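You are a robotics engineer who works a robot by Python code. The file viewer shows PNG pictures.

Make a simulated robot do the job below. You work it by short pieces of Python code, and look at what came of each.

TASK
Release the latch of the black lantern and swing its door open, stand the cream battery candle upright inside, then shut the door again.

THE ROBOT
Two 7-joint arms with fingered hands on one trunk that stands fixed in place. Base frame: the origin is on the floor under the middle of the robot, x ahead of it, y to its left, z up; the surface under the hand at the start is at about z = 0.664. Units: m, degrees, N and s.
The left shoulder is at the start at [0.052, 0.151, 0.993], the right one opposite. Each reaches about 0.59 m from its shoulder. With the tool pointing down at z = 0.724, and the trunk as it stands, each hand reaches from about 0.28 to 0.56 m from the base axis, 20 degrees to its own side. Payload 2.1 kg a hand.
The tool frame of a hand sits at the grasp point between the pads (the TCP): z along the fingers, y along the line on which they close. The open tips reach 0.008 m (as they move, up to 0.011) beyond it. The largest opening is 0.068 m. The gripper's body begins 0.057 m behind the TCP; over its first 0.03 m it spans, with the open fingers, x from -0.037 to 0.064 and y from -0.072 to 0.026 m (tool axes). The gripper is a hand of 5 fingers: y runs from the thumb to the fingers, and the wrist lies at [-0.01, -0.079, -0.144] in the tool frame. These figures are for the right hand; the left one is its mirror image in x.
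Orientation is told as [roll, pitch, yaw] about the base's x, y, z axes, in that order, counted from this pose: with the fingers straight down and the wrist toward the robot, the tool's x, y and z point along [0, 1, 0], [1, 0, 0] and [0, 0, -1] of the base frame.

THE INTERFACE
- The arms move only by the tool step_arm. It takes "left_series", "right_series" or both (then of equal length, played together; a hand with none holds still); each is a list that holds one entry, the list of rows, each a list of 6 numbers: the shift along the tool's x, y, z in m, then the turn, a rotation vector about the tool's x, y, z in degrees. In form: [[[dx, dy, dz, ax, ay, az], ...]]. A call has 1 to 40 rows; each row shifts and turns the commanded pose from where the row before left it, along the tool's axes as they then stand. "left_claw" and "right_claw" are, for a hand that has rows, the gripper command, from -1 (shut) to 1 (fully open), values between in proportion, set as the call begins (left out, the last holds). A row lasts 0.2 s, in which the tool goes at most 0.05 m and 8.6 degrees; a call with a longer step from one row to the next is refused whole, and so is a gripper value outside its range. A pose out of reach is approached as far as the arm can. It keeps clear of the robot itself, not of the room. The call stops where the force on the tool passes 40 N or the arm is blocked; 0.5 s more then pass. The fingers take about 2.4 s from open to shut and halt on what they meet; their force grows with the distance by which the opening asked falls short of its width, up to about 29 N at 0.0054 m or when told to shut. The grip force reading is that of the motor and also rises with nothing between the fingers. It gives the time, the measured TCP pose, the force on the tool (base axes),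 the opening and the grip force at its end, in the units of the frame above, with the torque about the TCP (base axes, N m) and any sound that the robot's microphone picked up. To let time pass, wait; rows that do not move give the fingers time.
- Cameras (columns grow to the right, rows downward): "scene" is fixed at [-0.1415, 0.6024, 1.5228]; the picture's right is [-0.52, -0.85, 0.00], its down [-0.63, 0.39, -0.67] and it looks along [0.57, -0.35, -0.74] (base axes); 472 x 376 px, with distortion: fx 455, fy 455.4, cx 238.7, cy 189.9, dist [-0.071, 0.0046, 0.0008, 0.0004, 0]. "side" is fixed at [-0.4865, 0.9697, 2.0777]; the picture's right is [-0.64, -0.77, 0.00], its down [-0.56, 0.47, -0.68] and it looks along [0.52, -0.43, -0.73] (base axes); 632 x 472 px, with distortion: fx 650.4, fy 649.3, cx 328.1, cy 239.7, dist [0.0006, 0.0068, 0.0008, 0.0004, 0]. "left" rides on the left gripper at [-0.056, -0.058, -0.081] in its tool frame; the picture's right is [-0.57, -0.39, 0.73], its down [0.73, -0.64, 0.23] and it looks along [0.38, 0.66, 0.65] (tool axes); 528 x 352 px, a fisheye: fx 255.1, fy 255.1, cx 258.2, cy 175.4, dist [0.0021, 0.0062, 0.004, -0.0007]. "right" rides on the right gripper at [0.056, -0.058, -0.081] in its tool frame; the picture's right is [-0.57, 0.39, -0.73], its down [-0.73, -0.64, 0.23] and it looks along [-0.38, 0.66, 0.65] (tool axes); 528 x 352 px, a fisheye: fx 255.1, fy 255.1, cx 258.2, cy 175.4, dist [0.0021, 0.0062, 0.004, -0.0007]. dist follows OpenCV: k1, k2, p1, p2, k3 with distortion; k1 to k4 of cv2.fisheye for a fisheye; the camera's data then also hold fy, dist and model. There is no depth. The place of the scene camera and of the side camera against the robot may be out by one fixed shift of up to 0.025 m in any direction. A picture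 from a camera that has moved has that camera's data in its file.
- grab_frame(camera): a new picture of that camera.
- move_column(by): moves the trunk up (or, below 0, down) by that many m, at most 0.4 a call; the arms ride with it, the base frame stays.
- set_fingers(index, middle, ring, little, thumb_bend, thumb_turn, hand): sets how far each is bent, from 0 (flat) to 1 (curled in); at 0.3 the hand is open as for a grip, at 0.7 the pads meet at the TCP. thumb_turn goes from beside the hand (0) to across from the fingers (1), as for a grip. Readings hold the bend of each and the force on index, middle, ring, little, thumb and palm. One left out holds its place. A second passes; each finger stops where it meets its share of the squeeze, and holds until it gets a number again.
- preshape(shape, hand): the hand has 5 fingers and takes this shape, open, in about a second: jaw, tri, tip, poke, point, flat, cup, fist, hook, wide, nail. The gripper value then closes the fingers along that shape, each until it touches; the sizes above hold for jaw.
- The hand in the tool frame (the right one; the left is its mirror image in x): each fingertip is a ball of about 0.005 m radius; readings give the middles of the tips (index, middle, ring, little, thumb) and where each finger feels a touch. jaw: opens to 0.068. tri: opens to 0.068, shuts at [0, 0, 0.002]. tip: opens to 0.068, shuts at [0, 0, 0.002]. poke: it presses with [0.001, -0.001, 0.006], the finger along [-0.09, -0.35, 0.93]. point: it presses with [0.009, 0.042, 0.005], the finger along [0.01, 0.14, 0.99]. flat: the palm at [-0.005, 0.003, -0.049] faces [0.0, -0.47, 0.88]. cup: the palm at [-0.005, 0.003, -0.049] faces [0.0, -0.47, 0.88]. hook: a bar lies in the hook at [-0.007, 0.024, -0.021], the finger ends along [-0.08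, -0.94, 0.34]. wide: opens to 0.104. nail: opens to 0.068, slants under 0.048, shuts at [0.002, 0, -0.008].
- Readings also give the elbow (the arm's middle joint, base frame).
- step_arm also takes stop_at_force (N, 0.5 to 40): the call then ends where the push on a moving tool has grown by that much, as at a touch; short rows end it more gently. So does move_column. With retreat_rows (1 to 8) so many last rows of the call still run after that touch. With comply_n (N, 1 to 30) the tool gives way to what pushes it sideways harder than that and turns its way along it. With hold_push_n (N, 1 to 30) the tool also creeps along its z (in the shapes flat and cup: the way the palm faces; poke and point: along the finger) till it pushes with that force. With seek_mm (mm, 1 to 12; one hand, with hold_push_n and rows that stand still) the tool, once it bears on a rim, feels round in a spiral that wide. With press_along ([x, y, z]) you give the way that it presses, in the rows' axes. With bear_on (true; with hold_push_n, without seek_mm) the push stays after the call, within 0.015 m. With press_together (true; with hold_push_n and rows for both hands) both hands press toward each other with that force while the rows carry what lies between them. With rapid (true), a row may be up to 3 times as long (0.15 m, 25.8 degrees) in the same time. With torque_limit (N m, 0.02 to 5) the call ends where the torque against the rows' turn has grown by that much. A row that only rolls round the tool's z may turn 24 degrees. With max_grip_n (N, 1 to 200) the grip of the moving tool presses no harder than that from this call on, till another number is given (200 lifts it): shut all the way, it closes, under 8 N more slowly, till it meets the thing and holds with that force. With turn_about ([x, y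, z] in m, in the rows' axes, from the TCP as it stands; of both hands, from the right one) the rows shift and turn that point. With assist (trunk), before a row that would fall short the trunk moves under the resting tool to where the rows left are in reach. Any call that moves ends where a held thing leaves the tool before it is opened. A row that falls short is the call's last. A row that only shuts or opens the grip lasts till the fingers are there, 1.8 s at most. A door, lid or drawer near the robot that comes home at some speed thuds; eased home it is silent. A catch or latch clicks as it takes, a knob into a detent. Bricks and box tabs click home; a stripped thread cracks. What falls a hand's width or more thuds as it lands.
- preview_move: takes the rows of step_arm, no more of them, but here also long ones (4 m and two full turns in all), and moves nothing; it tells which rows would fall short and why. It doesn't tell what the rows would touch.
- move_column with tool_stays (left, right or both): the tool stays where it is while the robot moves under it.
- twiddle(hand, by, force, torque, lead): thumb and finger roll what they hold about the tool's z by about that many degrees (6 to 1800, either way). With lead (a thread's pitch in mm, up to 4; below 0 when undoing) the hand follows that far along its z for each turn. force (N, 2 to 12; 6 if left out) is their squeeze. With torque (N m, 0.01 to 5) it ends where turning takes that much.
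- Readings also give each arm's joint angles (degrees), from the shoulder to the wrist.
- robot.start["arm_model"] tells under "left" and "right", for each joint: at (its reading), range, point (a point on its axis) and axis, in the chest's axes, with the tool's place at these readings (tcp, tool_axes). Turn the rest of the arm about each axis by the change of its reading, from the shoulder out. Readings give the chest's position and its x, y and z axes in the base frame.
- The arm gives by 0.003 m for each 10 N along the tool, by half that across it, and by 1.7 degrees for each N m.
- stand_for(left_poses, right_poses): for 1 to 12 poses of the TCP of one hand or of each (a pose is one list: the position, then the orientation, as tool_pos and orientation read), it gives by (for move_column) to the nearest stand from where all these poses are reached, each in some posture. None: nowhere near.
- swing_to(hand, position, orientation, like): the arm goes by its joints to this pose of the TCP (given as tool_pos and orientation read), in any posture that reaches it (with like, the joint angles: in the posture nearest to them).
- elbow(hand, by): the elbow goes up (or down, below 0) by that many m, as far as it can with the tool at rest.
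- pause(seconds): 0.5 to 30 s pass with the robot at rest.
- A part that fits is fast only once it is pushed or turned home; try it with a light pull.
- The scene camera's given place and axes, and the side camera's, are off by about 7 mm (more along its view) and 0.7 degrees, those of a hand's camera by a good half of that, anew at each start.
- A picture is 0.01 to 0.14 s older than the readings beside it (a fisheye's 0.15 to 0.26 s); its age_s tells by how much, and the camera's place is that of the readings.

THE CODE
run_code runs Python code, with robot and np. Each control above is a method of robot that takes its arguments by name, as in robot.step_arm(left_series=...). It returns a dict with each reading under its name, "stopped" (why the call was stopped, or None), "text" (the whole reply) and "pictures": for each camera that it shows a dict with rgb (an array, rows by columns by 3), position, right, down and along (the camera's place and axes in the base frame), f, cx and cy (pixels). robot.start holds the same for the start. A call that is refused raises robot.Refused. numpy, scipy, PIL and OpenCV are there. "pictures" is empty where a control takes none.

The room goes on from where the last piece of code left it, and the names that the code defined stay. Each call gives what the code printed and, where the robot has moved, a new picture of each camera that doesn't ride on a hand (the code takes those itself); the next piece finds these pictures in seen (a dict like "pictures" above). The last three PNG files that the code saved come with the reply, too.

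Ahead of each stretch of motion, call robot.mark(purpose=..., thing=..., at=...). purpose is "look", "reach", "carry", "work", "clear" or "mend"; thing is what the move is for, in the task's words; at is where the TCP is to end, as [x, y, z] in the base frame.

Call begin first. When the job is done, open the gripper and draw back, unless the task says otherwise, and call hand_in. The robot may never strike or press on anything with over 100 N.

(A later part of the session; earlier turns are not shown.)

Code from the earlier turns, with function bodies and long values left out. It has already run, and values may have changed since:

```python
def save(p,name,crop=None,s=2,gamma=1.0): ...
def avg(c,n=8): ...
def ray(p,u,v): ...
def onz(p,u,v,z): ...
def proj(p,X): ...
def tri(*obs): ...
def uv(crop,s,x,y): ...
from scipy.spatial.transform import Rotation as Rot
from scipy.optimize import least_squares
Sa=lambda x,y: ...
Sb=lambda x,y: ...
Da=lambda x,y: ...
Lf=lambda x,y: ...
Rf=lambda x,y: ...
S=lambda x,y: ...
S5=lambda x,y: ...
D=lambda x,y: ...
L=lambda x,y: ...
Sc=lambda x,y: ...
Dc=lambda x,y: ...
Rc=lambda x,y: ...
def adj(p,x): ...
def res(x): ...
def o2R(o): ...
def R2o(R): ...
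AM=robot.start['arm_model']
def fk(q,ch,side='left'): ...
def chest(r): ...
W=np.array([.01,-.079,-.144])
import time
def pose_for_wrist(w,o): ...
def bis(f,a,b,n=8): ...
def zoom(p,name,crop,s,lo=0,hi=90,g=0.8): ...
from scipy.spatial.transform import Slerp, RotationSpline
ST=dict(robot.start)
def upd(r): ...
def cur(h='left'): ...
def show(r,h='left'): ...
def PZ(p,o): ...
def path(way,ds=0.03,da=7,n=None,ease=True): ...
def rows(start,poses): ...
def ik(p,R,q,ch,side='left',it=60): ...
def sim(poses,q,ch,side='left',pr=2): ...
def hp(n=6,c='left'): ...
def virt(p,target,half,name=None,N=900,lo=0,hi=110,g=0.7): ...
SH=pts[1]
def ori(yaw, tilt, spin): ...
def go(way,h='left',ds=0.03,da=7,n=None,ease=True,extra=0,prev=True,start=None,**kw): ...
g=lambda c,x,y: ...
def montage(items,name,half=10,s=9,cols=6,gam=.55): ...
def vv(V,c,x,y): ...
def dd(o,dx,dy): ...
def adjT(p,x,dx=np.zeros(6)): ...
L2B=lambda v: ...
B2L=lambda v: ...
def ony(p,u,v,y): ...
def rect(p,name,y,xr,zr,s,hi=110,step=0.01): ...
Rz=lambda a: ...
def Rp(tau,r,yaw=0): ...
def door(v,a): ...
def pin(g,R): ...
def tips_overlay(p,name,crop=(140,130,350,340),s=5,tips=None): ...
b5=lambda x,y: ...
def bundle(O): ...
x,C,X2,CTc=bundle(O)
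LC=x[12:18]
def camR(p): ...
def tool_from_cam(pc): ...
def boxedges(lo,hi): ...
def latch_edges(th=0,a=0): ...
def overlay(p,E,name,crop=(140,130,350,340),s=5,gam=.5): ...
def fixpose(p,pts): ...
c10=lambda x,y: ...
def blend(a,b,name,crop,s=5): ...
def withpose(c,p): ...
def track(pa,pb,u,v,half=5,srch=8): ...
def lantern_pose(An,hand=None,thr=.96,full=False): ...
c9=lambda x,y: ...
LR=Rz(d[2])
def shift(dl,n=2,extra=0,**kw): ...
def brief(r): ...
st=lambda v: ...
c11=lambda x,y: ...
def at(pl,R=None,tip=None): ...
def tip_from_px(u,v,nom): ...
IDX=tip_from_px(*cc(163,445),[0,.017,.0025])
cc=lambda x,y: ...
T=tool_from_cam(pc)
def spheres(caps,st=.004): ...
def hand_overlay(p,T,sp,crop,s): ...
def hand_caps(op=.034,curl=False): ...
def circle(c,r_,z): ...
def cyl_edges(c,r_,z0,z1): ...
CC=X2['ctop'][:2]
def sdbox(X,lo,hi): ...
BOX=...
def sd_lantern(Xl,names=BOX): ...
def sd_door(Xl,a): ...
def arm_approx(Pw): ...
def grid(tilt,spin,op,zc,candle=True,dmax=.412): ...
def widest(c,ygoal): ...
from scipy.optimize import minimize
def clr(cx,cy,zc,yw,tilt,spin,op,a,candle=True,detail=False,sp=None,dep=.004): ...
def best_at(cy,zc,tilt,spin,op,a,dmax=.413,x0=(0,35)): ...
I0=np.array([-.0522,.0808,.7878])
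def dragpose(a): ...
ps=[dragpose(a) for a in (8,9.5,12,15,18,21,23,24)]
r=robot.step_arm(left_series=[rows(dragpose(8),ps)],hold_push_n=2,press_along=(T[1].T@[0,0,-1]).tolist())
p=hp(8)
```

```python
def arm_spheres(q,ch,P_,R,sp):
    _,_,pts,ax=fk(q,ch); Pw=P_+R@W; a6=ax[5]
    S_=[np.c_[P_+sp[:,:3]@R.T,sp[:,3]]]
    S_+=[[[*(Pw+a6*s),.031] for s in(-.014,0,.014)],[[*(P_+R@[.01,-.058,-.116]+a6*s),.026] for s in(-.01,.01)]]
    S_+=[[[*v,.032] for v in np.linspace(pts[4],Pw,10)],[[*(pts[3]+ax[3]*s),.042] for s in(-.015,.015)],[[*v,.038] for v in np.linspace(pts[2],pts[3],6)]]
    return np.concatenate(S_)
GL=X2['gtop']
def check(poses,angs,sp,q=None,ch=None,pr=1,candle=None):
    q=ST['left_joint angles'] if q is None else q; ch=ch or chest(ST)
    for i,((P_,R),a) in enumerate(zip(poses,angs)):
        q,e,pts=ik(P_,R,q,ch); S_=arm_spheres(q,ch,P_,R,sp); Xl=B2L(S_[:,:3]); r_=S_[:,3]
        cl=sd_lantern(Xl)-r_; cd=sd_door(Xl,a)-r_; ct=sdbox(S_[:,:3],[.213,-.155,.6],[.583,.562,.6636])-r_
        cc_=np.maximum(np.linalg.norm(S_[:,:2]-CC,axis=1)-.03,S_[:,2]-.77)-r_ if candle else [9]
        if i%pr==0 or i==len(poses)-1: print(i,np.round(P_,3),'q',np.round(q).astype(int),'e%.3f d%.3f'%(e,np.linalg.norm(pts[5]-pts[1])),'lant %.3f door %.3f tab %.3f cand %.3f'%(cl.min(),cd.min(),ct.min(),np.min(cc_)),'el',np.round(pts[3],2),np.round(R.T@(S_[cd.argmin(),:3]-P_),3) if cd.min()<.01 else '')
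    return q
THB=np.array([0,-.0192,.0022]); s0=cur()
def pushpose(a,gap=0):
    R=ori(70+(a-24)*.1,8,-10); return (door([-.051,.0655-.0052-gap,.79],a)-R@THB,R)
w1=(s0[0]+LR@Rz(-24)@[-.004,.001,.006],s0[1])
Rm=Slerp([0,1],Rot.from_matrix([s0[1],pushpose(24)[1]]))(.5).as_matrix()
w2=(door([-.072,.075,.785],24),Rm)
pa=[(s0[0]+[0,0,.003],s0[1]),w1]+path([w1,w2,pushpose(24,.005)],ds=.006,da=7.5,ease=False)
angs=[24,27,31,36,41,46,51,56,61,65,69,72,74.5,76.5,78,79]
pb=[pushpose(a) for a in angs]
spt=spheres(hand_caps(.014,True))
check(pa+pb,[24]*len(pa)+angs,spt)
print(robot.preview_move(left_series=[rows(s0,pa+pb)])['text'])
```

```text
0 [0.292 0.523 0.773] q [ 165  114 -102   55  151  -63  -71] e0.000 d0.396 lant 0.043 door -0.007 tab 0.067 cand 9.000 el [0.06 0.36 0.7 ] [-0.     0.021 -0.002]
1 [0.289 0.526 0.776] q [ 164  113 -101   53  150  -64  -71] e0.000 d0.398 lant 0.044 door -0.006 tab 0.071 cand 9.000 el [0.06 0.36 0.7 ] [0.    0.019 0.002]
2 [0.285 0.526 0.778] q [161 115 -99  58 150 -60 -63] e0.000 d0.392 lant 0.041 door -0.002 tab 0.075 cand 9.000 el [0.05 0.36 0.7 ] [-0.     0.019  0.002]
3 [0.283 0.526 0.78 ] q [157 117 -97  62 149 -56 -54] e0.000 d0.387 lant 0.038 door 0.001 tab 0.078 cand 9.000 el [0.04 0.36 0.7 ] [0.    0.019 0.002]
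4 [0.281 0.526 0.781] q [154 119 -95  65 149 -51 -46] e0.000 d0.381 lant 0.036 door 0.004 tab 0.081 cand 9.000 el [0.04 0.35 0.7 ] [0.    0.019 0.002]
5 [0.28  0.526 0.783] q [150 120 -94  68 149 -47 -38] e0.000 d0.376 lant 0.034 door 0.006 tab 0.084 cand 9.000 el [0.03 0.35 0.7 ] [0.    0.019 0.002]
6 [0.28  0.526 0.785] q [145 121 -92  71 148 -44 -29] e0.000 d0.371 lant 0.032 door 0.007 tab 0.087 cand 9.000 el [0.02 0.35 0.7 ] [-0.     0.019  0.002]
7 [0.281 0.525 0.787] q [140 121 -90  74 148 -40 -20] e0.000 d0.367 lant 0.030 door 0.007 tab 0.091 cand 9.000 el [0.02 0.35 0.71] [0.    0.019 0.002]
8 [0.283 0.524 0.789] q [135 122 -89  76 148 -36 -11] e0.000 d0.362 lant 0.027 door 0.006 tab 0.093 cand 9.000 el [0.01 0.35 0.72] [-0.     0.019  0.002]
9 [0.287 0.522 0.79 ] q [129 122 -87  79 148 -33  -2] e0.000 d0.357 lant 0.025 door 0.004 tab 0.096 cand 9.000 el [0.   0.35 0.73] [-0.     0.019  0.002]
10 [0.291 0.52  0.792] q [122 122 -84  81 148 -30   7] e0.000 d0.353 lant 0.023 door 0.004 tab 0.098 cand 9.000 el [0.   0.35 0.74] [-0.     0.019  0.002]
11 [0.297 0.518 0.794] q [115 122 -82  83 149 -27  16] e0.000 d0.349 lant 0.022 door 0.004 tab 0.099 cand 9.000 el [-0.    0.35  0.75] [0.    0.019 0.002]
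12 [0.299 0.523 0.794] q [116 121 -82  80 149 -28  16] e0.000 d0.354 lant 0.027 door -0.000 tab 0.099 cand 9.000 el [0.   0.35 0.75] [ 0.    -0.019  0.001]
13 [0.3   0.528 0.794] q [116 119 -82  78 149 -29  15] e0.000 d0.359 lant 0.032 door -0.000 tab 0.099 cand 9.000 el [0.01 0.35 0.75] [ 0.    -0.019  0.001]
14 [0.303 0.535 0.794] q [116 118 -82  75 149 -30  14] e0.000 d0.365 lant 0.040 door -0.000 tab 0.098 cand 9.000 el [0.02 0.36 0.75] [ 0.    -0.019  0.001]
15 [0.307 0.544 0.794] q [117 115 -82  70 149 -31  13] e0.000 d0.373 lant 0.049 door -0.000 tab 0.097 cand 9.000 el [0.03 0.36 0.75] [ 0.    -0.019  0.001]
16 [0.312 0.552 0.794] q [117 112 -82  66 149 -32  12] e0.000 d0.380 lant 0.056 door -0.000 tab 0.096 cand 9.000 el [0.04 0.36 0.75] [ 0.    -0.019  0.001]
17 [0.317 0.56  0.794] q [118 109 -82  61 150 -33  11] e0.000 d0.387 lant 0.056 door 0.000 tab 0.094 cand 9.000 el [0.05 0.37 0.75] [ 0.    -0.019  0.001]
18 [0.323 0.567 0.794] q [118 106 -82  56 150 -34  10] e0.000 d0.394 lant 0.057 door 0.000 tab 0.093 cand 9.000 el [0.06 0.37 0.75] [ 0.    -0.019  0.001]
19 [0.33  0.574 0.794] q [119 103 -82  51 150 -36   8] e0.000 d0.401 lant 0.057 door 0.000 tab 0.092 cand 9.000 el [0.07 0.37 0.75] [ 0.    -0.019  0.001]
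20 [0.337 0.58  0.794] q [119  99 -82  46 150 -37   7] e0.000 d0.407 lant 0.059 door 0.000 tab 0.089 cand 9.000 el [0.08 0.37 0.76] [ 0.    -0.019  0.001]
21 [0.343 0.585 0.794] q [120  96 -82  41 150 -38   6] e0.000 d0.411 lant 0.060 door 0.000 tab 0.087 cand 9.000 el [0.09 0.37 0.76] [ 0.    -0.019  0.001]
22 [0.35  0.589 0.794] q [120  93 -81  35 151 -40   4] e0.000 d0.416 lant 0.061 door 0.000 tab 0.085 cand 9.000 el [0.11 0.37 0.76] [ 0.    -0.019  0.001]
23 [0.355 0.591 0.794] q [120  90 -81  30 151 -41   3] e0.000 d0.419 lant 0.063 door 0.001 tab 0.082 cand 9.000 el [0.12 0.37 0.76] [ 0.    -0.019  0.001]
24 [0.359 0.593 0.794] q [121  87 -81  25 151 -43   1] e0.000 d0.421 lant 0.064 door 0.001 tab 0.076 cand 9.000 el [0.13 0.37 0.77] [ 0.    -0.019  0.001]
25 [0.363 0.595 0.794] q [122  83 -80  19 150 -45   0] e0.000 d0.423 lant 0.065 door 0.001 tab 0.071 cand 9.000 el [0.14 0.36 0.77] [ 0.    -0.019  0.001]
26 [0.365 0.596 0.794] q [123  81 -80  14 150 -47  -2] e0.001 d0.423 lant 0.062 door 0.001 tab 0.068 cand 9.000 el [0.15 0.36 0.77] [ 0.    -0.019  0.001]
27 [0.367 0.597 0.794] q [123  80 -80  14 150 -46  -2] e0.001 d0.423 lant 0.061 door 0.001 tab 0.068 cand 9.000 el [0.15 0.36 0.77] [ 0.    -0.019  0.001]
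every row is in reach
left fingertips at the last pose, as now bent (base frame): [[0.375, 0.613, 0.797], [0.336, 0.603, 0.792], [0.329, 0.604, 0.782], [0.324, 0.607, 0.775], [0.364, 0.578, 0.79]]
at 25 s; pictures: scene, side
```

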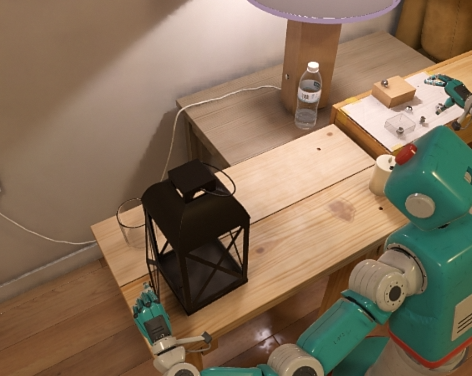

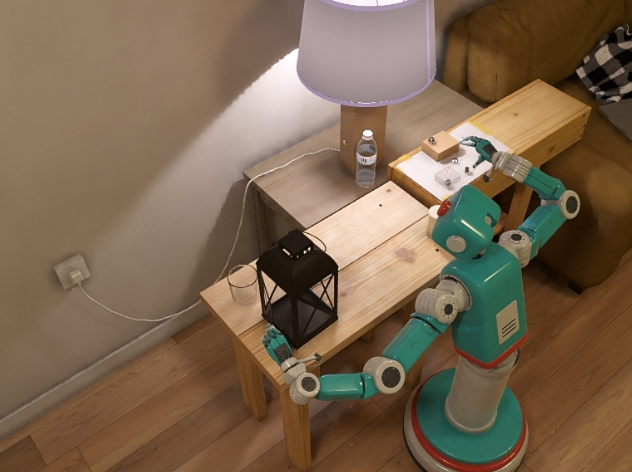

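```python
def pushpose(a,gap=0):
    R=ori(70+(a-24)*.25,8,-10); return (door([-.051,.0655-.0052-gap,.79],a)-R@THB,R)
pa=[(s0[0]+[0,0,.003],s0[1]),w1]+path([w1,w2,pushpose(24,.004)],ds=.006,da=7.5,ease=False)
pb=[pushpose(a) for a in angs]
check(pa+pb,[24]*len(pa)+angs,spt,pr=5)
robot.mark(purpose='work',thing='door of the black lantern',at=pb[-1][0].tolist())
r=robot.step_arm(left_series=[rows(s0,pa+pb[:4])],stop_at_force=4); brief(r)
p=hp(6); overlay(adjT(p,LC),latch_edges(88,36),'a.png',(0,0,528,352),2,.45)
```

```text
0 [0.292 0.523 0.773] q [ 165  114 -102   55  151  -63  -71] e0.000 d0.396 lant 0.043 door -0.007 tab 0.067 cand 9.000 el [0.06 0.36 0.7 ] [-0.     0.021 -0.002]
5 [0.28  0.526 0.783] q [150 120 -94  68 148 -47 -38] e0.000 d0.376 lant 0.034 door 0.006 tab 0.084 cand 9.000 el [0.03 0.35 0.7 ] [-0.     0.019  0.002]
10 [0.292 0.521 0.792] q [122 122 -85  81 148 -30   7] e0.000 d0.353 lant 0.023 door 0.003 tab 0.098 cand 9.000 el [0.   0.35 0.74] [-0.    -0.019  0.001]
15 [0.307 0.544 0.794] q [115 116 -82  73 149 -28  15] e0.000 d0.368 lant 0.048 door -0.000 tab 0.097 cand 9.000 el [0.02 0.36 0.75] [ 0.    -0.019  0.001]
20 [0.335 0.581 0.794] q [114 105 -81  58 147 -25  14] e0.000 d0.392 lant 0.049 door 0.000 tab 0.089 cand 9.000 el [0.06 0.37 0.76] [ 0.    -0.019  0.001]
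25 [0.36  0.595 0.794] q [112  97 -79  49 144 -22  16] e0.000 d0.403 lant 0.052 door 0.001 tab 0.084 cand 9.000 el [0.09 0.37 0.76] [ 0.    -0.019  0.001]
27 [0.364 0.597 0.794] q [112  96 -78  48 143 -21  17] e0.000 d0.405 lant 0.052 door 0.001 tab 0.084 cand 9.000 el [0.1  0.37 0.76] [ 0.    -0.019  0.001]
t 28.7 None {'tool_pos': [0.3069, 0.5435, 0.7932], 'orientation': [-81.9, -9.7, 71.7], 'contact_force': [0.1, -0.4, -0.4], 'ft_torque': [0.02, -0.03, -0.04], 'width': 0.0266, 'finger_force': 0.0, 'bend': [0.54, 0.92, 0.95, 0.97, 0.52, 1.0], 'finger forces': [0.1, 0.1, 0.0, 0.0, 0.0, 0.0]}
at 29 s; pictures: scene, side, a.png
```

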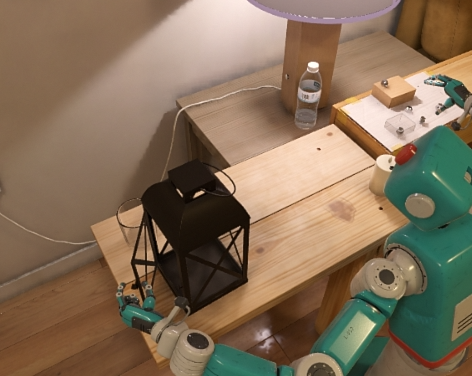

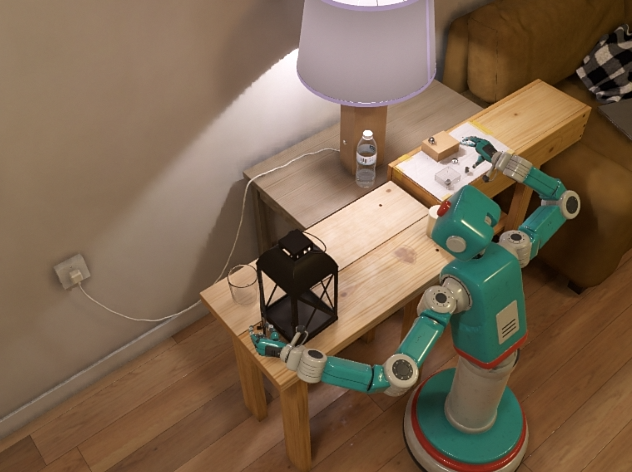

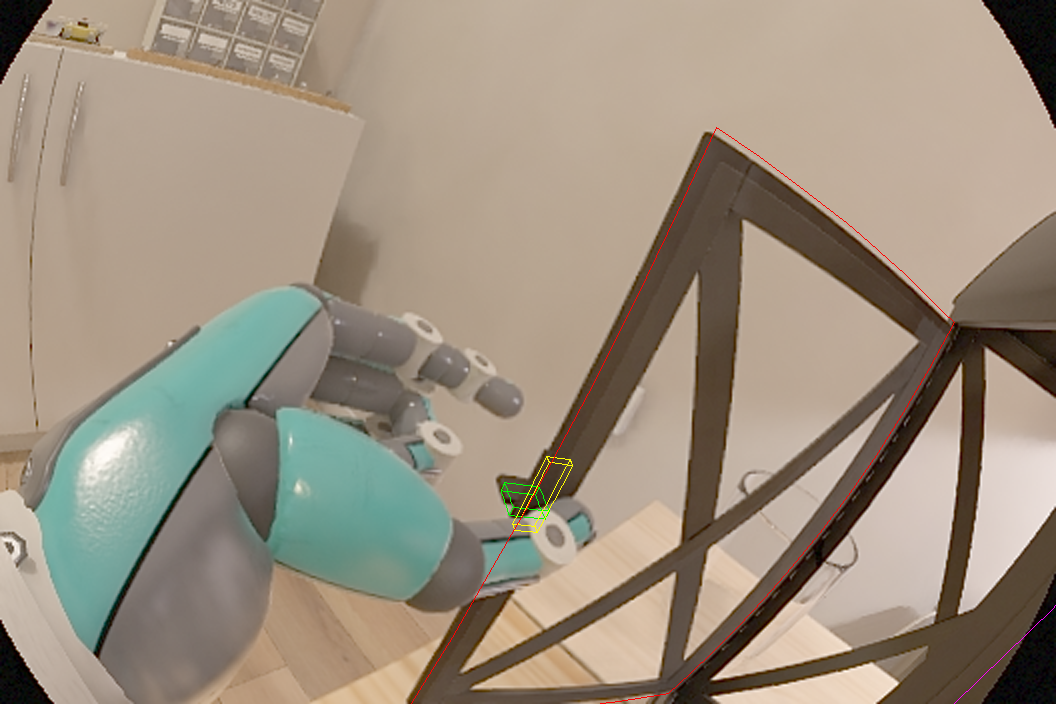

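```python
pb2=[pushpose(a) for a in (39,44,50,56,62,68,73,77,79.5,81)]
r=robot.step_arm(left_series=[rows(pb[3],pb2)]); brief(r)
p=hp(8); overlay(adjT(p,LC),latch_edges(88,81),'a.png',(0,0,528,352),2,.45)
A5={c:avg(c,8) for c in ['scene','side']}; lantern_pose(A5)
overlay(withpose('scene',A5['scene']),latch_edges(88,81),'b.png',(70,150,270,340),5,.5)
print(ST['left_joint angles'],ST['left_elbow'])
```

```text
t 31.3 None {'tool_pos': [0.3685, 0.5972, 0.7936], 'orientation': [-81.9, -10.0, 83.1], 'contact_force': [0.7, 0.1, 0.3], 'ft_torque': [0.03, 0.02, -0.02], 'width': 0.0266, 'finger_force': 0.0, 'bend': [0.54, 0.92, 0.95, 0.97, 0.52, 1.0], 'finger forces': [0.0, 0.0, 0.0, 0.1, 0.0, 0.1]}
scene t_bnl [0.   2.4  0.78]; scene t_bnr [ 2.6  -0.6   0.99]; scene t_bfl [ -7.   -11.8    0.93]; scene tnr [ 3.2  -1.    0.99]; scene tfl [0.4  5.2  0.96]; scene capfl [1.4  3.4  0.91]; side t_bnl [ 7.6  -7.2   0.89]; side t_bnr [ 2.   -0.6   0.99]; side t_bfl [-0.6  -6.6   0.93]; side tnr [ 2. -1.  1.]; side tfl [ 3.2  -2.4   0.87]; side capfl [1.4  2.4  0.95]; 
 [  0.3719   0.3553 -27.9412   0.       0.       0.       0.       0.
   0.       0.       0.       0.    ] [-0.2 -0.4  0.   0.4 -0.4 -0.6  0.6  0.4  0.   0.   0.   0.   0.   0.
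  0.   0.   0. ]
[119.3, 95.5, -83.3, 48.4, 136.0, -20.9, 21.4] [0.101, 0.3711, 0.7582]
at 31 s; pictures: scene, side, a.png, b.png
```

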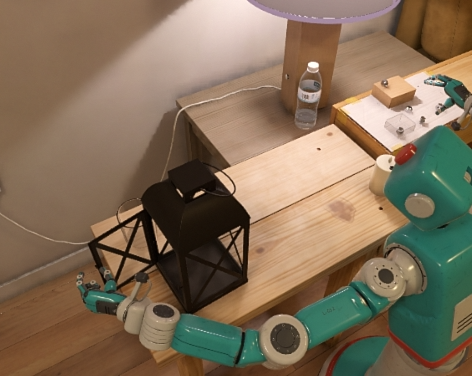

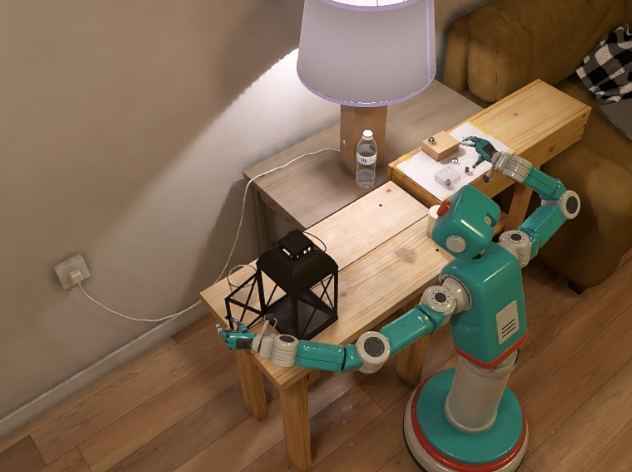

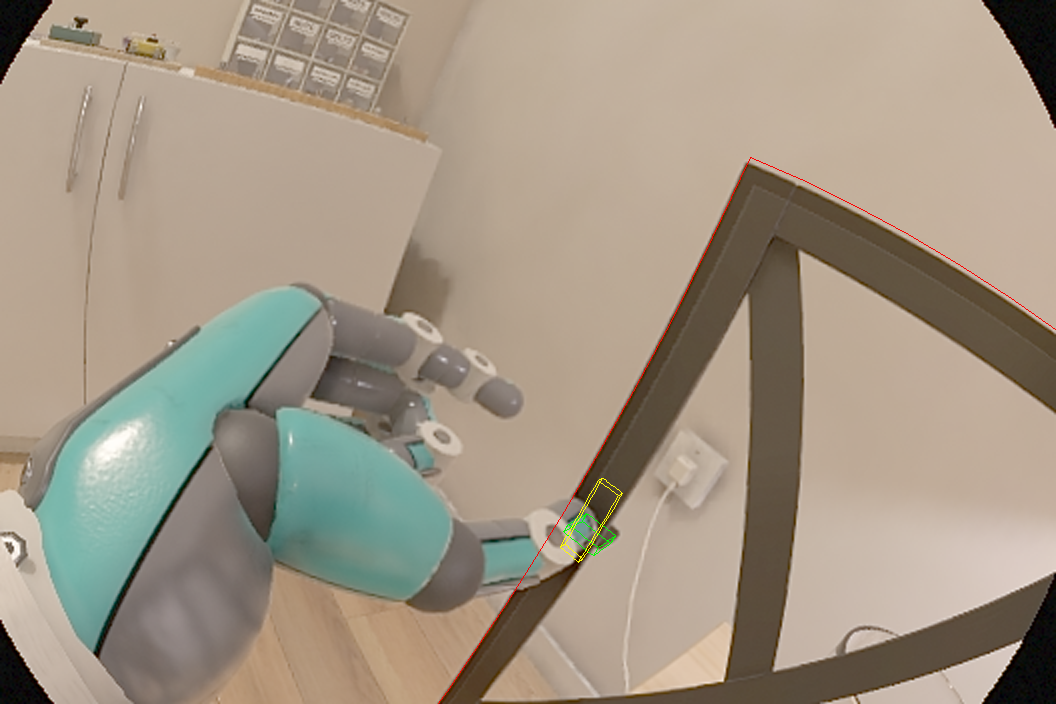

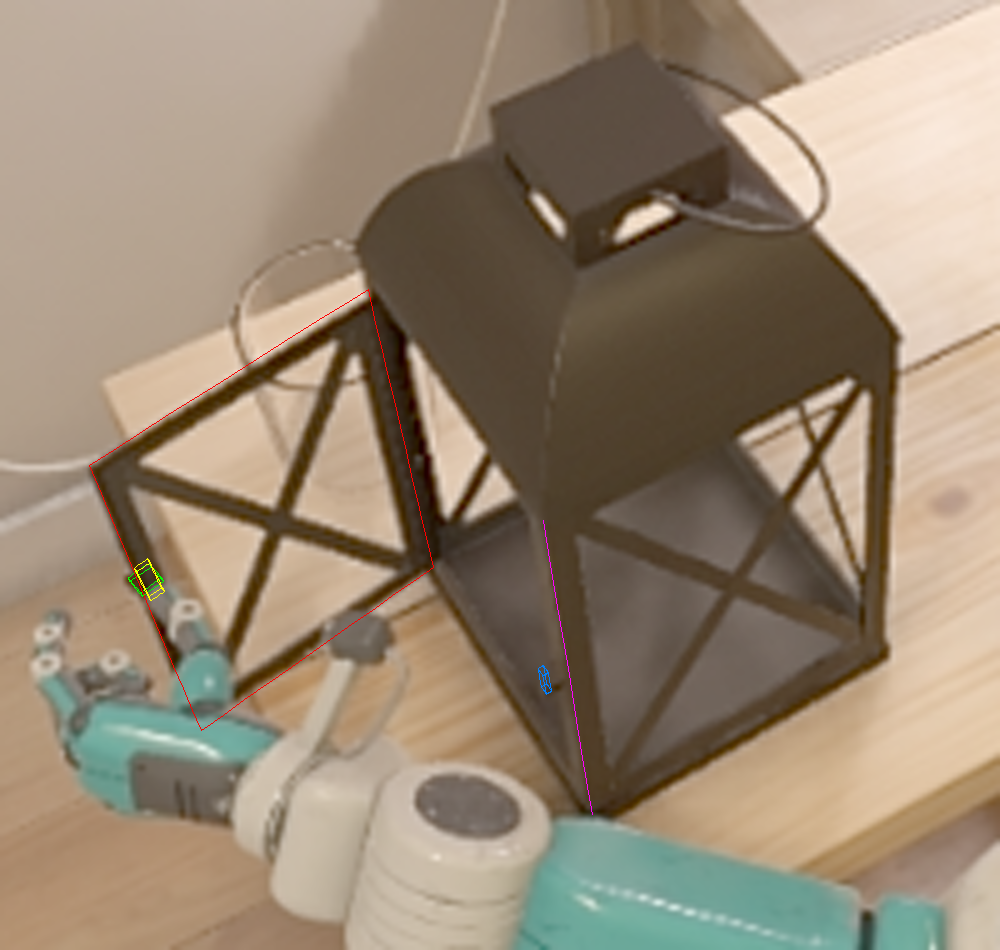

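```python
chL=chest(ST)
def chest_at(up):
    th=np.radians(np.interp(up,[0,.035,.135,.235],[20.03,16.5,11.5,8.5])); 
    return np.array([np.interp(up,[0,.035,.135,.235],[.0793,.066,.047,.035]),.002,.76+up]),Rot.from_euler('y',th).as_matrix()
CC=np.array([.3291,-.0966]); ZG=.732
s0=cur(); spj=spheres(hand_caps(.034))
mid=(np.array([.205,.43,.80]),ori(38,3,0))
p1=path([s0,(np.array([.28,.565,.797]),ori(72,6,-7)),(np.array([.218,.505,.80]),ori(55,4,-3)),mid])
q1=check(p1,[81]*99,spt,pr=2)
YG=-18; RG=ori(YG,3,0); PG=np.r_[CC,ZG]+RG@[0,0,.004]
via=[(np.array([.215,.31,.80]),ori(24,3,0)),(np.array([.275,.17,.785]),ori(8,3,0)),(np.array([.335,.04,.755]),ori(-10,3,0)),(PG-RG@[0,0,.06],RG)]
p2=path([mid]+via)
for up in (.16,.2):
    print(up); qq=q1
    for u_ in np.linspace(0,up,8): qq,_,_=ik(*mid,qq,chest_at(u_))
    check(p2+[(PG,RG)],[81]*99,spj,qq,chest_at(up),pr=2,candle=True)
print(robot.preview_move(left_series=[rows(s0,p1)])['text'])
```

```text
0 [0.354 0.594 0.794] q [120  98 -84  50 139 -24  19] e0.000 d0.403 lant 0.053 door 0.016 tab 0.085 cand 9.000 el [0.09 0.37 0.76] 
2 [0.299 0.575 0.796] q [123 110 -81  58 141 -35  18] e0.000 d0.391 lant 0.075 door 0.061 tab 0.101 cand 9.000 el [0.04 0.36 0.75] 
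4 [0.251 0.545 0.798] q [124 119 -78  63 145 -50  17] e0.000 d0.385 lant 0.055 door 0.109 tab 0.103 cand 9.000 el [0.01 0.35 0.74] 
6 [0.217 0.501 0.8  ] q [124 126 -75  68 149 -64  19] e0.000 d0.377 lant 0.056 door 0.149 tab 0.104 cand 9.000 el [-0.01  0.34  0.73] 
8 [0.206 0.446 0.8  ] q [125 132 -76  79 153 -72  23] e0.000 d0.357 lant 0.045 door 0.168 tab 0.103 cand 9.000 el [-0.03  0.33  0.73] 
9 [0.205 0.43  0.8  ] q [126 133 -76  82 154 -73  24] e0.000 d0.350 lant 0.046 door 0.170 tab 0.102 cand 9.000 el [-0.03  0.33  0.72] 
0.16
0 [0.205 0.415 0.8  ] q [ 142  140 -113   80  146  -70   -1] e0.000 d0.354 lant 0.029 door 0.156 tab 0.102 cand 0.354 el [-0.05  0.31  0.81] 
2 [0.209 0.355 0.8  ] q [ 139  147 -116   98  145  -66    2] e0.000 d0.314 lant 0.025 door 0.173 tab 0.100 cand 0.354 el [-0.07  0.29  0.8 ] 
4 [0.217 0.297 0.8  ] q [ 132  147 -122  112  150  -58   -3] e0.000 d0.277 lant 0.022 door 0.196 tab 0.100 cand 0.357 el [-0.08  0.29  0.82] 
6 [0.238 0.242 0.795] q [ 134  144 -131  122  146  -49   -2] e0.000 d0.248 lant 0.038 door 0.224 tab 0.095 cand 0.315 el [-0.07  0.29  0.81] 
8 [0.266 0.188 0.788] q [ 141  136 -146  127  141  -38   -1] e0.000 d0.234 lant 0.066 door 0.248 tab 0.087 cand 0.255 el [-0.04  0.31  0.81] 
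10 [0.293 0.135 0.779] q [ 146  116 -147  129  164  -22  -27] e0.104 d0.226 lant 0.056 door 0.242 tab 0.068 cand 0.196 el [0.02 0.35 0.84] 
12 [0.32  0.083 0.766] q [ 162  111 -147  136  164  -12  -34] e0.235 d0.204 lant 0.057 door 0.244 tab 0.055 cand 0.141 el [0.05 0.36 0.85] 
14 [0.337 0.029 0.752] q [ 170  111 -147  144  164   -2  -39] e0.322 d0.179 lant 0.067 door 0.254 tab 0.043 cand 0.089 el [0.06 0.36 0.85] 
16 [ 0.346 -0.029  0.739] q [ 102   28 -145  100   88   52   83] e0.000 d0.310 lant 0.036 door 0.222 tab 0.038 cand 0.041 el [0.26 0.24 0.9 ] 
18 [ 0.328 -0.1    0.732] q [  96   16 -137   97  101   47   70] e0.000 d0.315 lant 0.078 door 0.254 tab 0.030 cand -0.001 el [0.27 0.2  0.88] 
0.2
0 [0.205 0.415 0.8  ] q [ 147  140 -121   72  145  -72   -8] e0.000 d0.369 lant 0.029 door 0.156 tab 0.102 cand 0.355 el [-0.04  0.31  0.83] 
2 [0.209 0.355 0.8  ] q [ 143  147 -124   90  144  -68   -6] e0.000 d0.332 lant 0.025 door 0.173 tab 0.100 cand 0.355 el [-0.06  0.29  0.83] 
4 [0.217 0.297 0.8  ] q [ 136  147 -131  105  148  -59  -10] e0.000 d0.297 lant 0.022 door 0.196 tab 0.100 cand 0.358 el [-0.07  0.29  0.84] 
6 [0.238 0.242 0.795] q [ 138  145 -140  114  144  -51   -9] e0.000 d0.272 lant 0.038 door 0.224 tab 0.095 cand 0.315 el [-0.07  0.29  0.84] 
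8 [0.266 0.188 0.788] q [ 152  147 -147  118  127  -50    2] e0.027 d0.260 lant 0.066 door 0.247 tab 0.087 cand 0.255 el [-0.03  0.28  0.81] 
10 [0.293 0.135 0.779] q [ 164  147 -147  120  112  -51   11] e0.102 d0.254 lant 0.052 door 0.237 tab 0.069 cand 0.196 el [0.   0.28 0.79] 
12 [0.32  0.083 0.766] q [ 170  147 -147  120  103  -51   16] e0.173 d0.255 lant 0.059 door 0.240 tab 0.057 cand 0.141 el [0.02 0.28 0.78] 
14 [0.337 0.029 0.752] q [ 170  147 -147  122   97  -48   19] e0.242 d0.249 lant 0.085 door 0.266 tab 0.045 cand 0.089 el [0.02 0.28 0.78] 
16 [ 0.346 -0.029  0.739] q [ 170  147 -147  128   86  -43   26] e0.317 d0.230 lant 0.106 door 0.292 tab 0.033 cand 0.041 el [0.02 0.28 0.78] 
18 [ 0.328 -0.1    0.732] q [ 169  147 -147  144   55  -33   50] e0.423 d0.179 lant 0.139 door 0.325 tab 0.032 cand -0.001 el [0.01 0.28 0.79] 
every row is in reach
left fingertips at the last pose, as now bent (base frame): [[0.219, 0.438, 0.8], [0.183, 0.454, 0.795], [0.177, 0.457, 0.785], [0.174, 0.46, 0.778], [0.19, 0.417, 0.799]]
at 31 s; pictures: scene, side
```

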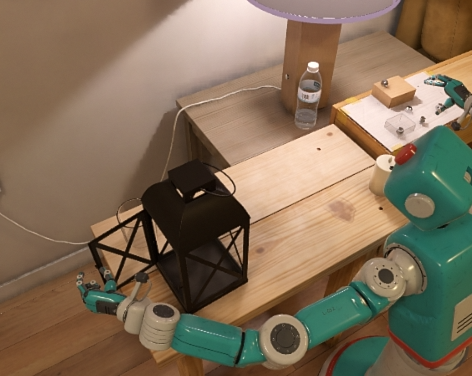

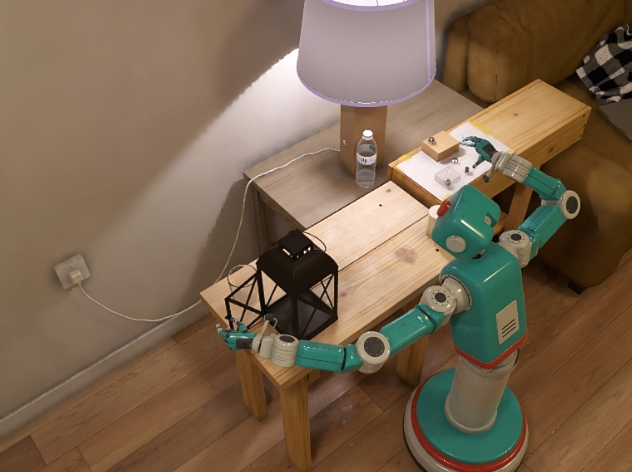

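```python
mid=(np.array([.215,.485,.79]),ori(50,3,0))
p1=path([s0,(np.array([.28,.56,.795]),ori(70,6,-7)),mid])
q1=check(p1,[81]*99,spt,pr=3)
for up in (.17,.2,.235):
  for YG in (-15,):
    RG=ori(YG,3,0); PG=np.r_[CC,ZG]+RG@[0,0,.004]; zs=.755+up
    m2=(mid[0]+[0,0,up],mid[1])
    via=[(np.array([.235,.32,zs+.02]),ori(36,3,0)),(np.array([.325,.18,zs-.02]),ori(20,3,0)),(np.array([.36,.05,zs-.10]),ori(0,3,0)),(PG-RG@[0,0,.065]+[0,0,.015],RG)]
    p2=path([m2]+via,ds=.015,da=4)
    print(up,YG); qq=q1
    for u_ in np.linspace(0,up,8): qq,_,_=ik(mid[0]+[0,0,u_],mid[1],qq,chest_at(u_))
    check(p2+path([via[-1],(PG,RG)],ds=.015),[81]*99,spj,qq,chest_at(up),pr=4,candle=True)
```

```text
0 [0.354 0.594 0.794] q [120  98 -84  50 139 -24  19] e0.000 d0.403 lant 0.053 door 0.016 tab 0.085 cand 9.000 el [0.09 0.37 0.76] 
3 [0.279 0.559 0.795] q [124 114 -81  60 144 -43  16] e0.000 d0.389 lant 0.060 door 0.080 tab 0.100 cand 9.000 el [0.03 0.36 0.74] 
6 [0.223 0.498 0.791] q [124 126 -78  69 150 -64  19] e0.000 d0.375 lant 0.047 door 0.143 tab 0.093 cand 9.000 el [-0.01  0.34  0.73] 
7 [0.215 0.485 0.79 ] q [125 128 -78  72 151 -66  20] e0.000 d0.371 lant 0.045 door 0.153 tab 0.092 cand 9.000 el [-0.02  0.34  0.73] 
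0.17 -15
0 [0.215 0.477 0.96 ] q [120 126 -82  77 147 -60  23] e0.000 d0.361 lant 0.055 door 0.157 tab 0.261 cand 0.361 el [-0.04  0.34  0.89] 
4 [0.219 0.415 0.956] q [120 135 -84  99 147 -53  28] e0.000 d0.313 lant 0.032 door 0.161 tab 0.257 cand 0.362 el [-0.07  0.32  0.88] 
8 [0.228 0.357 0.95 ] q [120 140 -86 115 147 -46  31] e0.000 d0.268 lant 0.023 door 0.170 tab 0.250 cand 0.362 el [-0.08  0.31  0.88] 
12 [0.241 0.303 0.942] q [120 141 -90 128 145 -38  34] e0.000 d0.229 lant 0.009 door 0.184 tab 0.242 cand 0.359 el [-0.09  0.31  0.88] 
16 [0.273 0.254 0.931] q [117 133 -97 136 141 -25  35] e0.000 d0.204 lant 0.007 door 0.198 tab 0.231 cand 0.306 el [-0.06  0.33  0.89] 
20 [0.311 0.206 0.915] q [ 115  118 -104  138  137  -10   35] e0.000 d0.198 lant 0.035 door 0.222 tab 0.209 cand 0.256 el [-0.02  0.36  0.9 ] 
24 [0.334 0.158 0.895] q [ 124  103 -121  137  137   -1   31] e0.000 d0.201 lant 0.041 door 0.230 tab 0.186 cand 0.208 el [0.04 0.37 0.9 ] 
28 [0.351 0.107 0.865] q [ 135   81 -147  132   99   19   69] e0.000 d0.218 lant 0.045 door 0.232 tab 0.164 cand 0.161 el [0.11 0.36 0.94] 
32 [0.36  0.058 0.831] q [ 121   59 -144  123   98   35   72] e0.000 d0.244 lant 0.024 door 0.213 tab 0.130 cand 0.117 el [0.18 0.33 0.95] 
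36 [0.358 0.012 0.795] q [ 109   45 -140  114   95   42   74] e0.000 d0.272 lant 0.021 door 0.209 tab 0.095 cand 0.076 el [0.23 0.29 0.93] 
40 [ 0.347 -0.032  0.755] q [  99   32 -138  103   90   45   78] e0.000 d0.302 lant 0.028 door 0.218 tab 0.055 cand 0.040 el [0.25 0.25 0.9 ] 
44 [ 0.336 -0.069  0.741] q [  94   25 -134  100   96   45   71] e0.000 d0.310 lant 0.050 door 0.233 tab 0.040 cand 0.012 el [0.26 0.23 0.89] 
47 [ 0.328 -0.1    0.732] q [  90   19 -132   97  102   44   65] e0.000 d0.317 lant 0.073 door 0.252 tab 0.029 cand -0.001 el [0.27 0.2  0.87] 
0.2 -15
0 [0.215 0.477 0.99 ] q [120 125 -82  77 146 -59  24] e0.000 d0.361 lant 0.070 door 0.172 tab 0.291 cand 0.364 el [-0.04  0.34  0.92] 
4 [0.219 0.416 0.986] q [120 134 -84  98 147 -52  29] e0.000 d0.313 lant 0.042 door 0.176 tab 0.287 cand 0.365 el [-0.07  0.33  0.91] 
8 [0.227 0.359 0.98 ] q [120 139 -87 115 146 -45  32] e0.000 d0.270 lant 0.032 door 0.181 tab 0.280 cand 0.365 el [-0.08  0.31  0.91] 
12 [0.24  0.305 0.973] q [119 140 -90 128 145 -38  34] e0.000 d0.231 lant 0.020 door 0.193 tab 0.273 cand 0.362 el [-0.09  0.31  0.91] 
16 [0.271 0.256 0.961] q [116 133 -97 136 141 -25  36] e0.000 d0.206 lant 0.005 door 0.204 tab 0.261 cand 0.309 el [-0.07  0.33  0.92] 
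20 [0.309 0.21  0.946] q [ 114  118 -104  137  137  -11   36] e0.000 d0.200 lant 0.031 door 0.225 tab 0.240 cand 0.259 el [-0.02  0.36  0.93] 
24 [0.332 0.161 0.927] q [ 122  103 -120  136  137   -1   32] e0.000 d0.204 lant 0.042 door 0.233 tab 0.218 cand 0.212 el [0.03 0.37 0.93] 
28 [0.349 0.111 0.899] q [ 136   82 -147  132   99   17   70] e0.000 d0.219 lant 0.046 door 0.233 tab 0.198 cand 0.165 el [0.1  0.37 0.97] 
32 [0.359 0.063 0.865] q [ 121   60 -144  123   98   34   73] e0.000 d0.245 lant 0.033 door 0.222 tab 0.165 cand 0.121 el [0.18 0.33 0.98] 
36 [0.359 0.021 0.827] q [ 109   46 -141  114   95   42   75] e0.000 d0.272 lant 0.029 door 0.220 tab 0.127 cand 0.084 el [0.22 0.3  0.97] 
40 [ 0.353 -0.017  0.782] q [  98   34 -139  102   90   47   78] e0.000 d0.305 lant 0.028 door 0.221 tab 0.081 cand 0.052 el [0.25 0.26 0.93] 
44 [ 0.343 -0.044  0.748] q [  90   25 -138   92   87   49   80] e0.000 d0.328 lant 0.048 door 0.235 tab 0.048 cand 0.030 el [0.25 0.23 0.91] 
48 [ 0.33  -0.094  0.734] q [  84   17 -133   88   95   47   71] e0.000 d0.337 lant 0.080 door 0.261 tab 0.032 cand 0.001 el [0.26 0.2  0.88] 
49 [ 0.328 -0.1    0.732] q [  83   15 -133   87   96   46   70] e0.000 d0.339 lant 0.084 door 0.265 tab 0.030 cand -0.001 el [0.26 0.19 0.88] 
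0.235 -15
0 [0.215 0.477 1.025] q [119 124 -83  77 146 -59  24] e0.000 d0.361 lant 0.090 door 0.194 tab 0.325 cand 0.367 el [-0.05  0.35  0.96] 
4 [0.219 0.416 1.021] q [119 133 -85  98 146 -52  29] e0.000 d0.314 lant 0.058 door 0.196 tab 0.322 cand 0.368 el [-0.07  0.33  0.95] 
8 [0.227 0.359 1.015] q [119 138 -87 115 146 -45  32] e0.000 d0.270 lant 0.045 door 0.199 tab 0.315 cand 0.368 el [-0.09  0.32  0.94] 
12 [0.24  0.305 1.008] q [118 139 -91 127 144 -37  34] e0.000 d0.232 lant 0.031 door 0.209 tab 0.308 cand 0.362 el [-0.09  0.31  0.94] 
16 [0.271 0.257 0.997] q [115 131 -97 135 140 -24  36] e0.000 d0.207 lant 0.005 door 0.218 tab 0.296 cand 0.310 el [-0.07  0.33  0.95] 
20 [0.308 0.21  0.981] q [ 113  116 -104  137  137  -10   36] e0.000 d0.202 lant 0.031 door 0.234 tab 0.275 cand 0.259 el [-0.02  0.36  0.97] 
24 [0.332 0.162 0.962] q [ 123  102 -122  135  137   -1   32] e0.000 d0.207 lant 0.047 door 0.241 tab 0.254 cand 0.212 el [0.03 0.37 0.97] 
28 [0.349 0.11  0.935] q [ 134   80 -147  130   98   18   71] e0.000 d0.223 lant 0.041 door 0.239 tab 0.234 cand 0.164 el [0.1  0.36 1.01] 
32 [0.359 0.062 0.901] q [ 120   59 -144  122   97   34   74] e0.000 d0.248 lant 0.042 door 0.236 tab 0.201 cand 0.125 el [0.17 0.33 1.02] 
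36 [0.36  0.024 0.862] q [ 108   46 -141  113   94   42   76] e0.000 d0.276 lant 0.030 door 0.231 tab 0.161 cand 0.087 el [0.21 0.3  1.  ] 
40 [ 0.356 -0.008  0.813] q [  96   34 -139  100   90   47   79] e0.000 d0.309 lant 0.035 door 0.232 tab 0.113 cand 0.058 el [0.24 0.26 0.97] 
44 [ 0.347 -0.035  0.758] q [  84   23 -140   83   84   53   85] e0.000 d0.349 lant 0.054 door 0.248 tab 0.057 cand 0.037 el [0.25 0.22 0.92] 
48 [ 0.336 -0.069  0.741] q [  79   16 -137   78   87   52   81] e0.000 d0.359 lant 0.078 door 0.266 tab 0.041 cand 0.012 el [0.25 0.2  0.9 ] 
51 [ 0.328 -0.1    0.732] q [  75   11 -134   74   90   50   78] e0.000 d0.366 lant 0.102 door 0.286 tab 0.032 cand -0.001 el [0.24 0.17 0.89]
at 31 s; pictures: none, as the robot has not moved
```

```python
for nm,u,v in (('head',467,217),('eye',446,209)):
    o,d=ray(C['side'],u,v); X=o+d*(-o[1])/d[1]; print(nm,chL[1].T@(X-chL[0]))
m_=AM['left']; AXS=np.array(m_['axis']); AXS/=np.linalg.norm(AXS,axis=1)[:,None]; PTS=np.array(m_['point']); RG_=np.array(m_['range'])
def fkb(Q,ch):
    n=len(Q);R=np.tile(ch[1],(n,1,1));t=np.tile(ch[0],(n,1));pts=[];ax=[]
    for i in range(7):
        pts.append(R@PTS[i]+t);ax.append(R@AXS[i])
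        Ri=Rot.from_rotvec(np.outer(np.radians(Q[:,i]-m_['at'][i]),AXS[i])).as_matrix()
        t=t+np.einsum('nij,nj->ni',R,PTS[i]-Ri@PTS[i]);R=R@Ri
    return R@np.array(m_['tcp'])+t,R@np.array(m_['tool_axes']).T,np.stack(pts,1),np.stack(ax,1)
SPC=np.array([[0,0,-.004,.046],[.045,0,-.004,.04],[-.02,0,-.004,.03],[.01,0,-.055,.035],[.01,-.045,-.1,.03],[.01,-.079,-.144,.042],[-.056,-.064,-.084,.016]])
def allclr(Q,ch):
    P_,R,pts,ax=fkb(Q,ch); X=P_[:,None]+np.einsum('nij,kj->nki',R,SPC[:,:3])
    arm=np.stack([pts[:,3],pts[:,4],(pts[:,4]+pts[:,5])/2],1); ra=np.array([.055,.04,.035])
    XA=np.concatenate([X,arm],1); rA=np.r_[SPC[:,3],ra]
    cl=sd_lantern(B2L(XA))-rA; Xc=(X-ch[0])@ch[1]
    cs=np.minimum(np.minimum(sdbox(Xc,[-.08,-.095,-.3],[.095,.095,.06]),sdbox(Xc,[-.05,-.08,.08],[.13,.08,.27])),np.linalg.norm(Xc-[.016,.15,0],axis=-1)-.055)-SPC[:,3]
    return P_,R,cl,cs
def opt_path(qa,Pg,Rg,qg,ch,N=16,up_tool=None):
    up_tool=Rg.T@[0,0,1]
    def fn(v):
        Q=np.r_[[qa],v.reshape(N,7)]; P_,R,cl,cs=allclr(Q,ch)
        r=[np.diff(Q,axis=0).ravel()/12,np.diff(Q,2,axis=0).ravel()/3,np.diff(P_,axis=0).ravel()/.03,np.diff(P_,2,axis=0).ravel()/.01,
           np.maximum(.045-cl,0).ravel()/.004,np.maximum(.055-cs,0).ravel()/.004,(R@up_tool)[:,:2].ravel()/.25,
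           np.maximum(Q-(RG_[:,1]-[20,12,28,14,20,20,20]),0).ravel()/2,np.maximum(RG_[:,0]+[20,15,28,20,20,20,20]-Q,0).ravel()/2,
           np.maximum(32-np.hypot(Q[:,1]-90,Q[:,5]),0)/4,
           (P_[-1]-Pg)/.0003,Rot.from_matrix(Rg@R[-1].T).as_rotvec()/.002]
        return np.concatenate(r)
    s=least_squares(fn,np.linspace(qa,qg,N+1)[1:].ravel(),max_nfev=60); Q=np.r_[[qa],s.x.reshape(N,7)]
    return Q,s.cost
for up,YG in ((.17,-15),(.235,-15),(.235,-30)):
    RG=ori(YG,3,0); PG=np.r_[CC,ZG]+RG@[0,0,.004]; chx=chest_at(up); qq=q1
    for u_ in np.linspace(0,up,8): qq,_,_=ik(mid[0]+[0,0,u_],mid[1],qq,chest_at(u_))
    t=time.time();Q,c=opt_path(qq,PG-RG@[0,0,.065]+[0,0,.012],RG,[70,15,-115,85,80,50,78],chx); P_,R,cl,cs=allclr(Q,chx); print(up,YG,c,time.time()-t)
    for i in range(0,17,2): print(np.round(Q[i]).astype(int),np.round(P_[i],3),np.round(R2o(R[i])),'%.3f %.3f'%(cl[i].min(),cs[i].min()))
```

```text
head [ 0.0292 -0.0011  0.1777]
eye [ 0.1    -0.0011  0.1791]
0.17 -15 1031.181285575475 2.80635142326355
[120 124 -82  73 147 -61  23] [0.215 0.485 0.96 ] [-87.  -0.  50.] 0.023 0.269
[103 113 -72  66 122 -38  34] [0.26  0.565 0.963] [-71.  -6.  74.] 0.068 0.282
[ 84 102 -63  53 106 -30  44] [0.288 0.612 0.935] [-61.  -9.  85.] 0.100 0.302
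[ 61  85 -51  38  92 -17  43] [0.338 0.625 0.84 ] [-46. -18.  84.] 0.040 0.316
[ 40  58 -43  60  78  23  36] [0.485 0.38  0.737] [-59. -37.  53.] -0.016 0.293
[ 27  36 -50  82  84  41  48] [0.444 0.133 0.704] [-99.  -6.  47.] 0.084 0.168
[ 32  39 -70  92  82  39  60] [0.383 0.041 0.695] [-101.    4.   24.] 0.093 0.122
[ 51  41 -90  96  76  35  70] [ 0.356 -0.007  0.708] [-97.   3.   4.] 0.058 0.130
[  78   41 -109  100   68   26   85] [ 0.345 -0.038  0.747] [-87.  -0. -15.] 0.020 0.157
0.235 -15 49.414621970114304 4.232166290283203
[119 123 -83  74 146 -60  23] [0.215 0.485 1.025] [-87.  -0.  50.] 0.050 0.269
[111 120 -70  91 142 -56  40] [0.25  0.402 1.08 ] [-84.   1.  39.] 0.044 0.229
[101 112 -58 106 135 -49  56] [0.292 0.311 1.1  ] [-80.   2.  30.] 0.046 0.196
[ 90 101 -50 117 124 -41  70] [0.328 0.221 1.081] [-76.   3.  20.] 0.057 0.158
[ 76  86 -46 125 106 -33  80] [0.35  0.14  1.032] [-75.   4.  10.] 0.073 0.132
[ 62  72 -49 128  85 -23  88] [0.356 0.075 0.965] [-79.   5.   2.] 0.046 0.120
[ 50  59 -59 122  62  -8  95] [0.354 0.027 0.892] [-86.   6.  -2.] 0.041 0.138
[ 48  46 -73 104  41  10 104] [ 0.353 -0.009  0.819] [-90.   3.  -6.] 0.057 0.146
[ 52  33 -87  79  23  28 115] [ 0.345 -0.038  0.747] [-87.   0. -15.] 0.062 0.169
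0.235 -30 63.0164098820358 2.6599419116973877
[119 123 -83  74 146 -60  23] [0.215 0.485 1.025] [-87.  -0.  50.] 0.050 0.269
[112 120 -69  97 142 -57  42] [0.251 0.376 1.08 ] [-83.   1.  35.] 0.044 0.210
[102 109 -59 115 134 -49  59] [0.292 0.258 1.09 ] [-77.   2.  21.] 0.045 0.164
[ 90  92 -53 126 119 -37  72] [0.321 0.147 1.057] [-75.   3.   8.] 0.098 0.113
[ 75  72 -55 130  97 -24  82] [0.332 0.054 0.999] [-80.   3.  -5.] 0.057 0.095
[ 61  55 -64 125  72  -8  91] [ 0.333 -0.009  0.933] [-90.   4. -11.] 0.038 0.114
[ 56  43 -76 108  48  10 102] [ 0.344 -0.04   0.866] [-96.   1. -12.] 0.044 0.143
[ 58  33 -88  83  29  31 117] [ 0.355 -0.049  0.802] [-94.  -3. -17.] 0.051 0.180
[ 63  20 -98  52  13  52 134] [ 0.36  -0.044  0.747] [-87.   0. -30.] 0.077 0.219
at 31 s; pictures: none, as the robot has not moved
```

```python
YG=-15; RG=ori(YG,3,0); PG=np.r_[CC,ZG]+RG@[0,0,.004]
robot.mark(purpose='clear',thing='door of the black lantern',at=mid[0].tolist())
r=robot.step_arm(left_series=[rows(s0,p1)],left_claw=1); brief(r)
p=hp(12); save(p,'l.png',None,2,.45); HO=p
A6={c:avg(c,8) for c in ['scene','side']}
robot.mark(purpose='reach',thing='cream battery candle',at=PG.tolist())
r=robot.move_column(by=0.235); show(r,'both')
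```

```text
t 33.5 None {'tool_pos': [0.2145, 0.4848, 0.791], 'orientation': [-86.8, -0.1, 50.2], 'contact_force': [0.1, 0.1, 0.3], 'ft_torque': [0.01, 0.01, 0.02], 'width': 0.0649, 'finger_force': 0.1, 'bend': [0.3, 0.92, 0.95, 0.97, 0.34, 0.98], 'finger forces': [0.1, 0.0, 0.0, 0.1, 0.0, 0.1]}
t 36.9 stopped None
   left_tool_pos: [0.2146, 0.4861, 1.0263]
   left_orientation: [-87.3, -0.2, 50.3]
   left_contact_force: [0.3, 0.0, -0.4]
   left_ft_torque: [0.03, 0.03, 0.0]
   left_width: 0.0648
   left_finger_force: 0.2
   left_shape: tip
   left_bend: [0.3, 0.92, 0.95, 0.97, 0.34, 0.98]
   left_finger forces: [0.0, 0.1, 0.0, 0.1, 0.0, 0.0]
   left_fingertips: [[0.0001, 0.0375, 0.0022], [0.0062, -0.002, -0.031], [0.0165, -0.0054, -0.0364], [0.0239, -0.0054, -0.0409], [-0.0001, -0.0392, 0.0014]]
   left_joint angles: [128.6, 122.9, -82.6, 73.6, 136.7, -63.7, 28.1]
   left_elbow: [-0.0369, 0.351, 0.9467]
   right_tool_pos: [0.3698, -0.2405, 1.0987]
   right_orientation: [-0.3, -44.9, 0.3]
   right_contact_force: [-0.3, 0.1, 0.8]
   right_ft_torque: [0.0, 0.0, 0.01]
   right_width: 0.0678
   right_finger_force: 0.0
   right_shape: jaw
   right_bend: [0.3, 0.3, 0.3, 0.3, 0.3, 0.97]
   right_finger forces: [0.0, 0.0, 0.1, 0.0, 0.1, 0.1]
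   right_fingertips: [[0.0035, 0.038, 0.0019], [-0.0077, 0.0385, 0.003], [-0.0175, 0.04, -0.0005], [-0.0286, 0.0364, -0.0114], [0.0005, -0.0392, 0.0012]]
   right_joint angles: [82.8, 75.6, -23.3, 124.5, -120.4, 74.2, -139.3]
   right_elbow: [0.1224, -0.3632, 1.0004]
   trunk travel left (down, up): [-0.234, 0.669]
   chest position: [0.0344, 0.0018, 0.9947]
   chest axes: [[0.989, -0.0001, -0.1477], [0.0, 1.0, -0.0008], [0.1477, 0.0008, 0.989]]
at 37 s; pictures: scene, side, l.png
```

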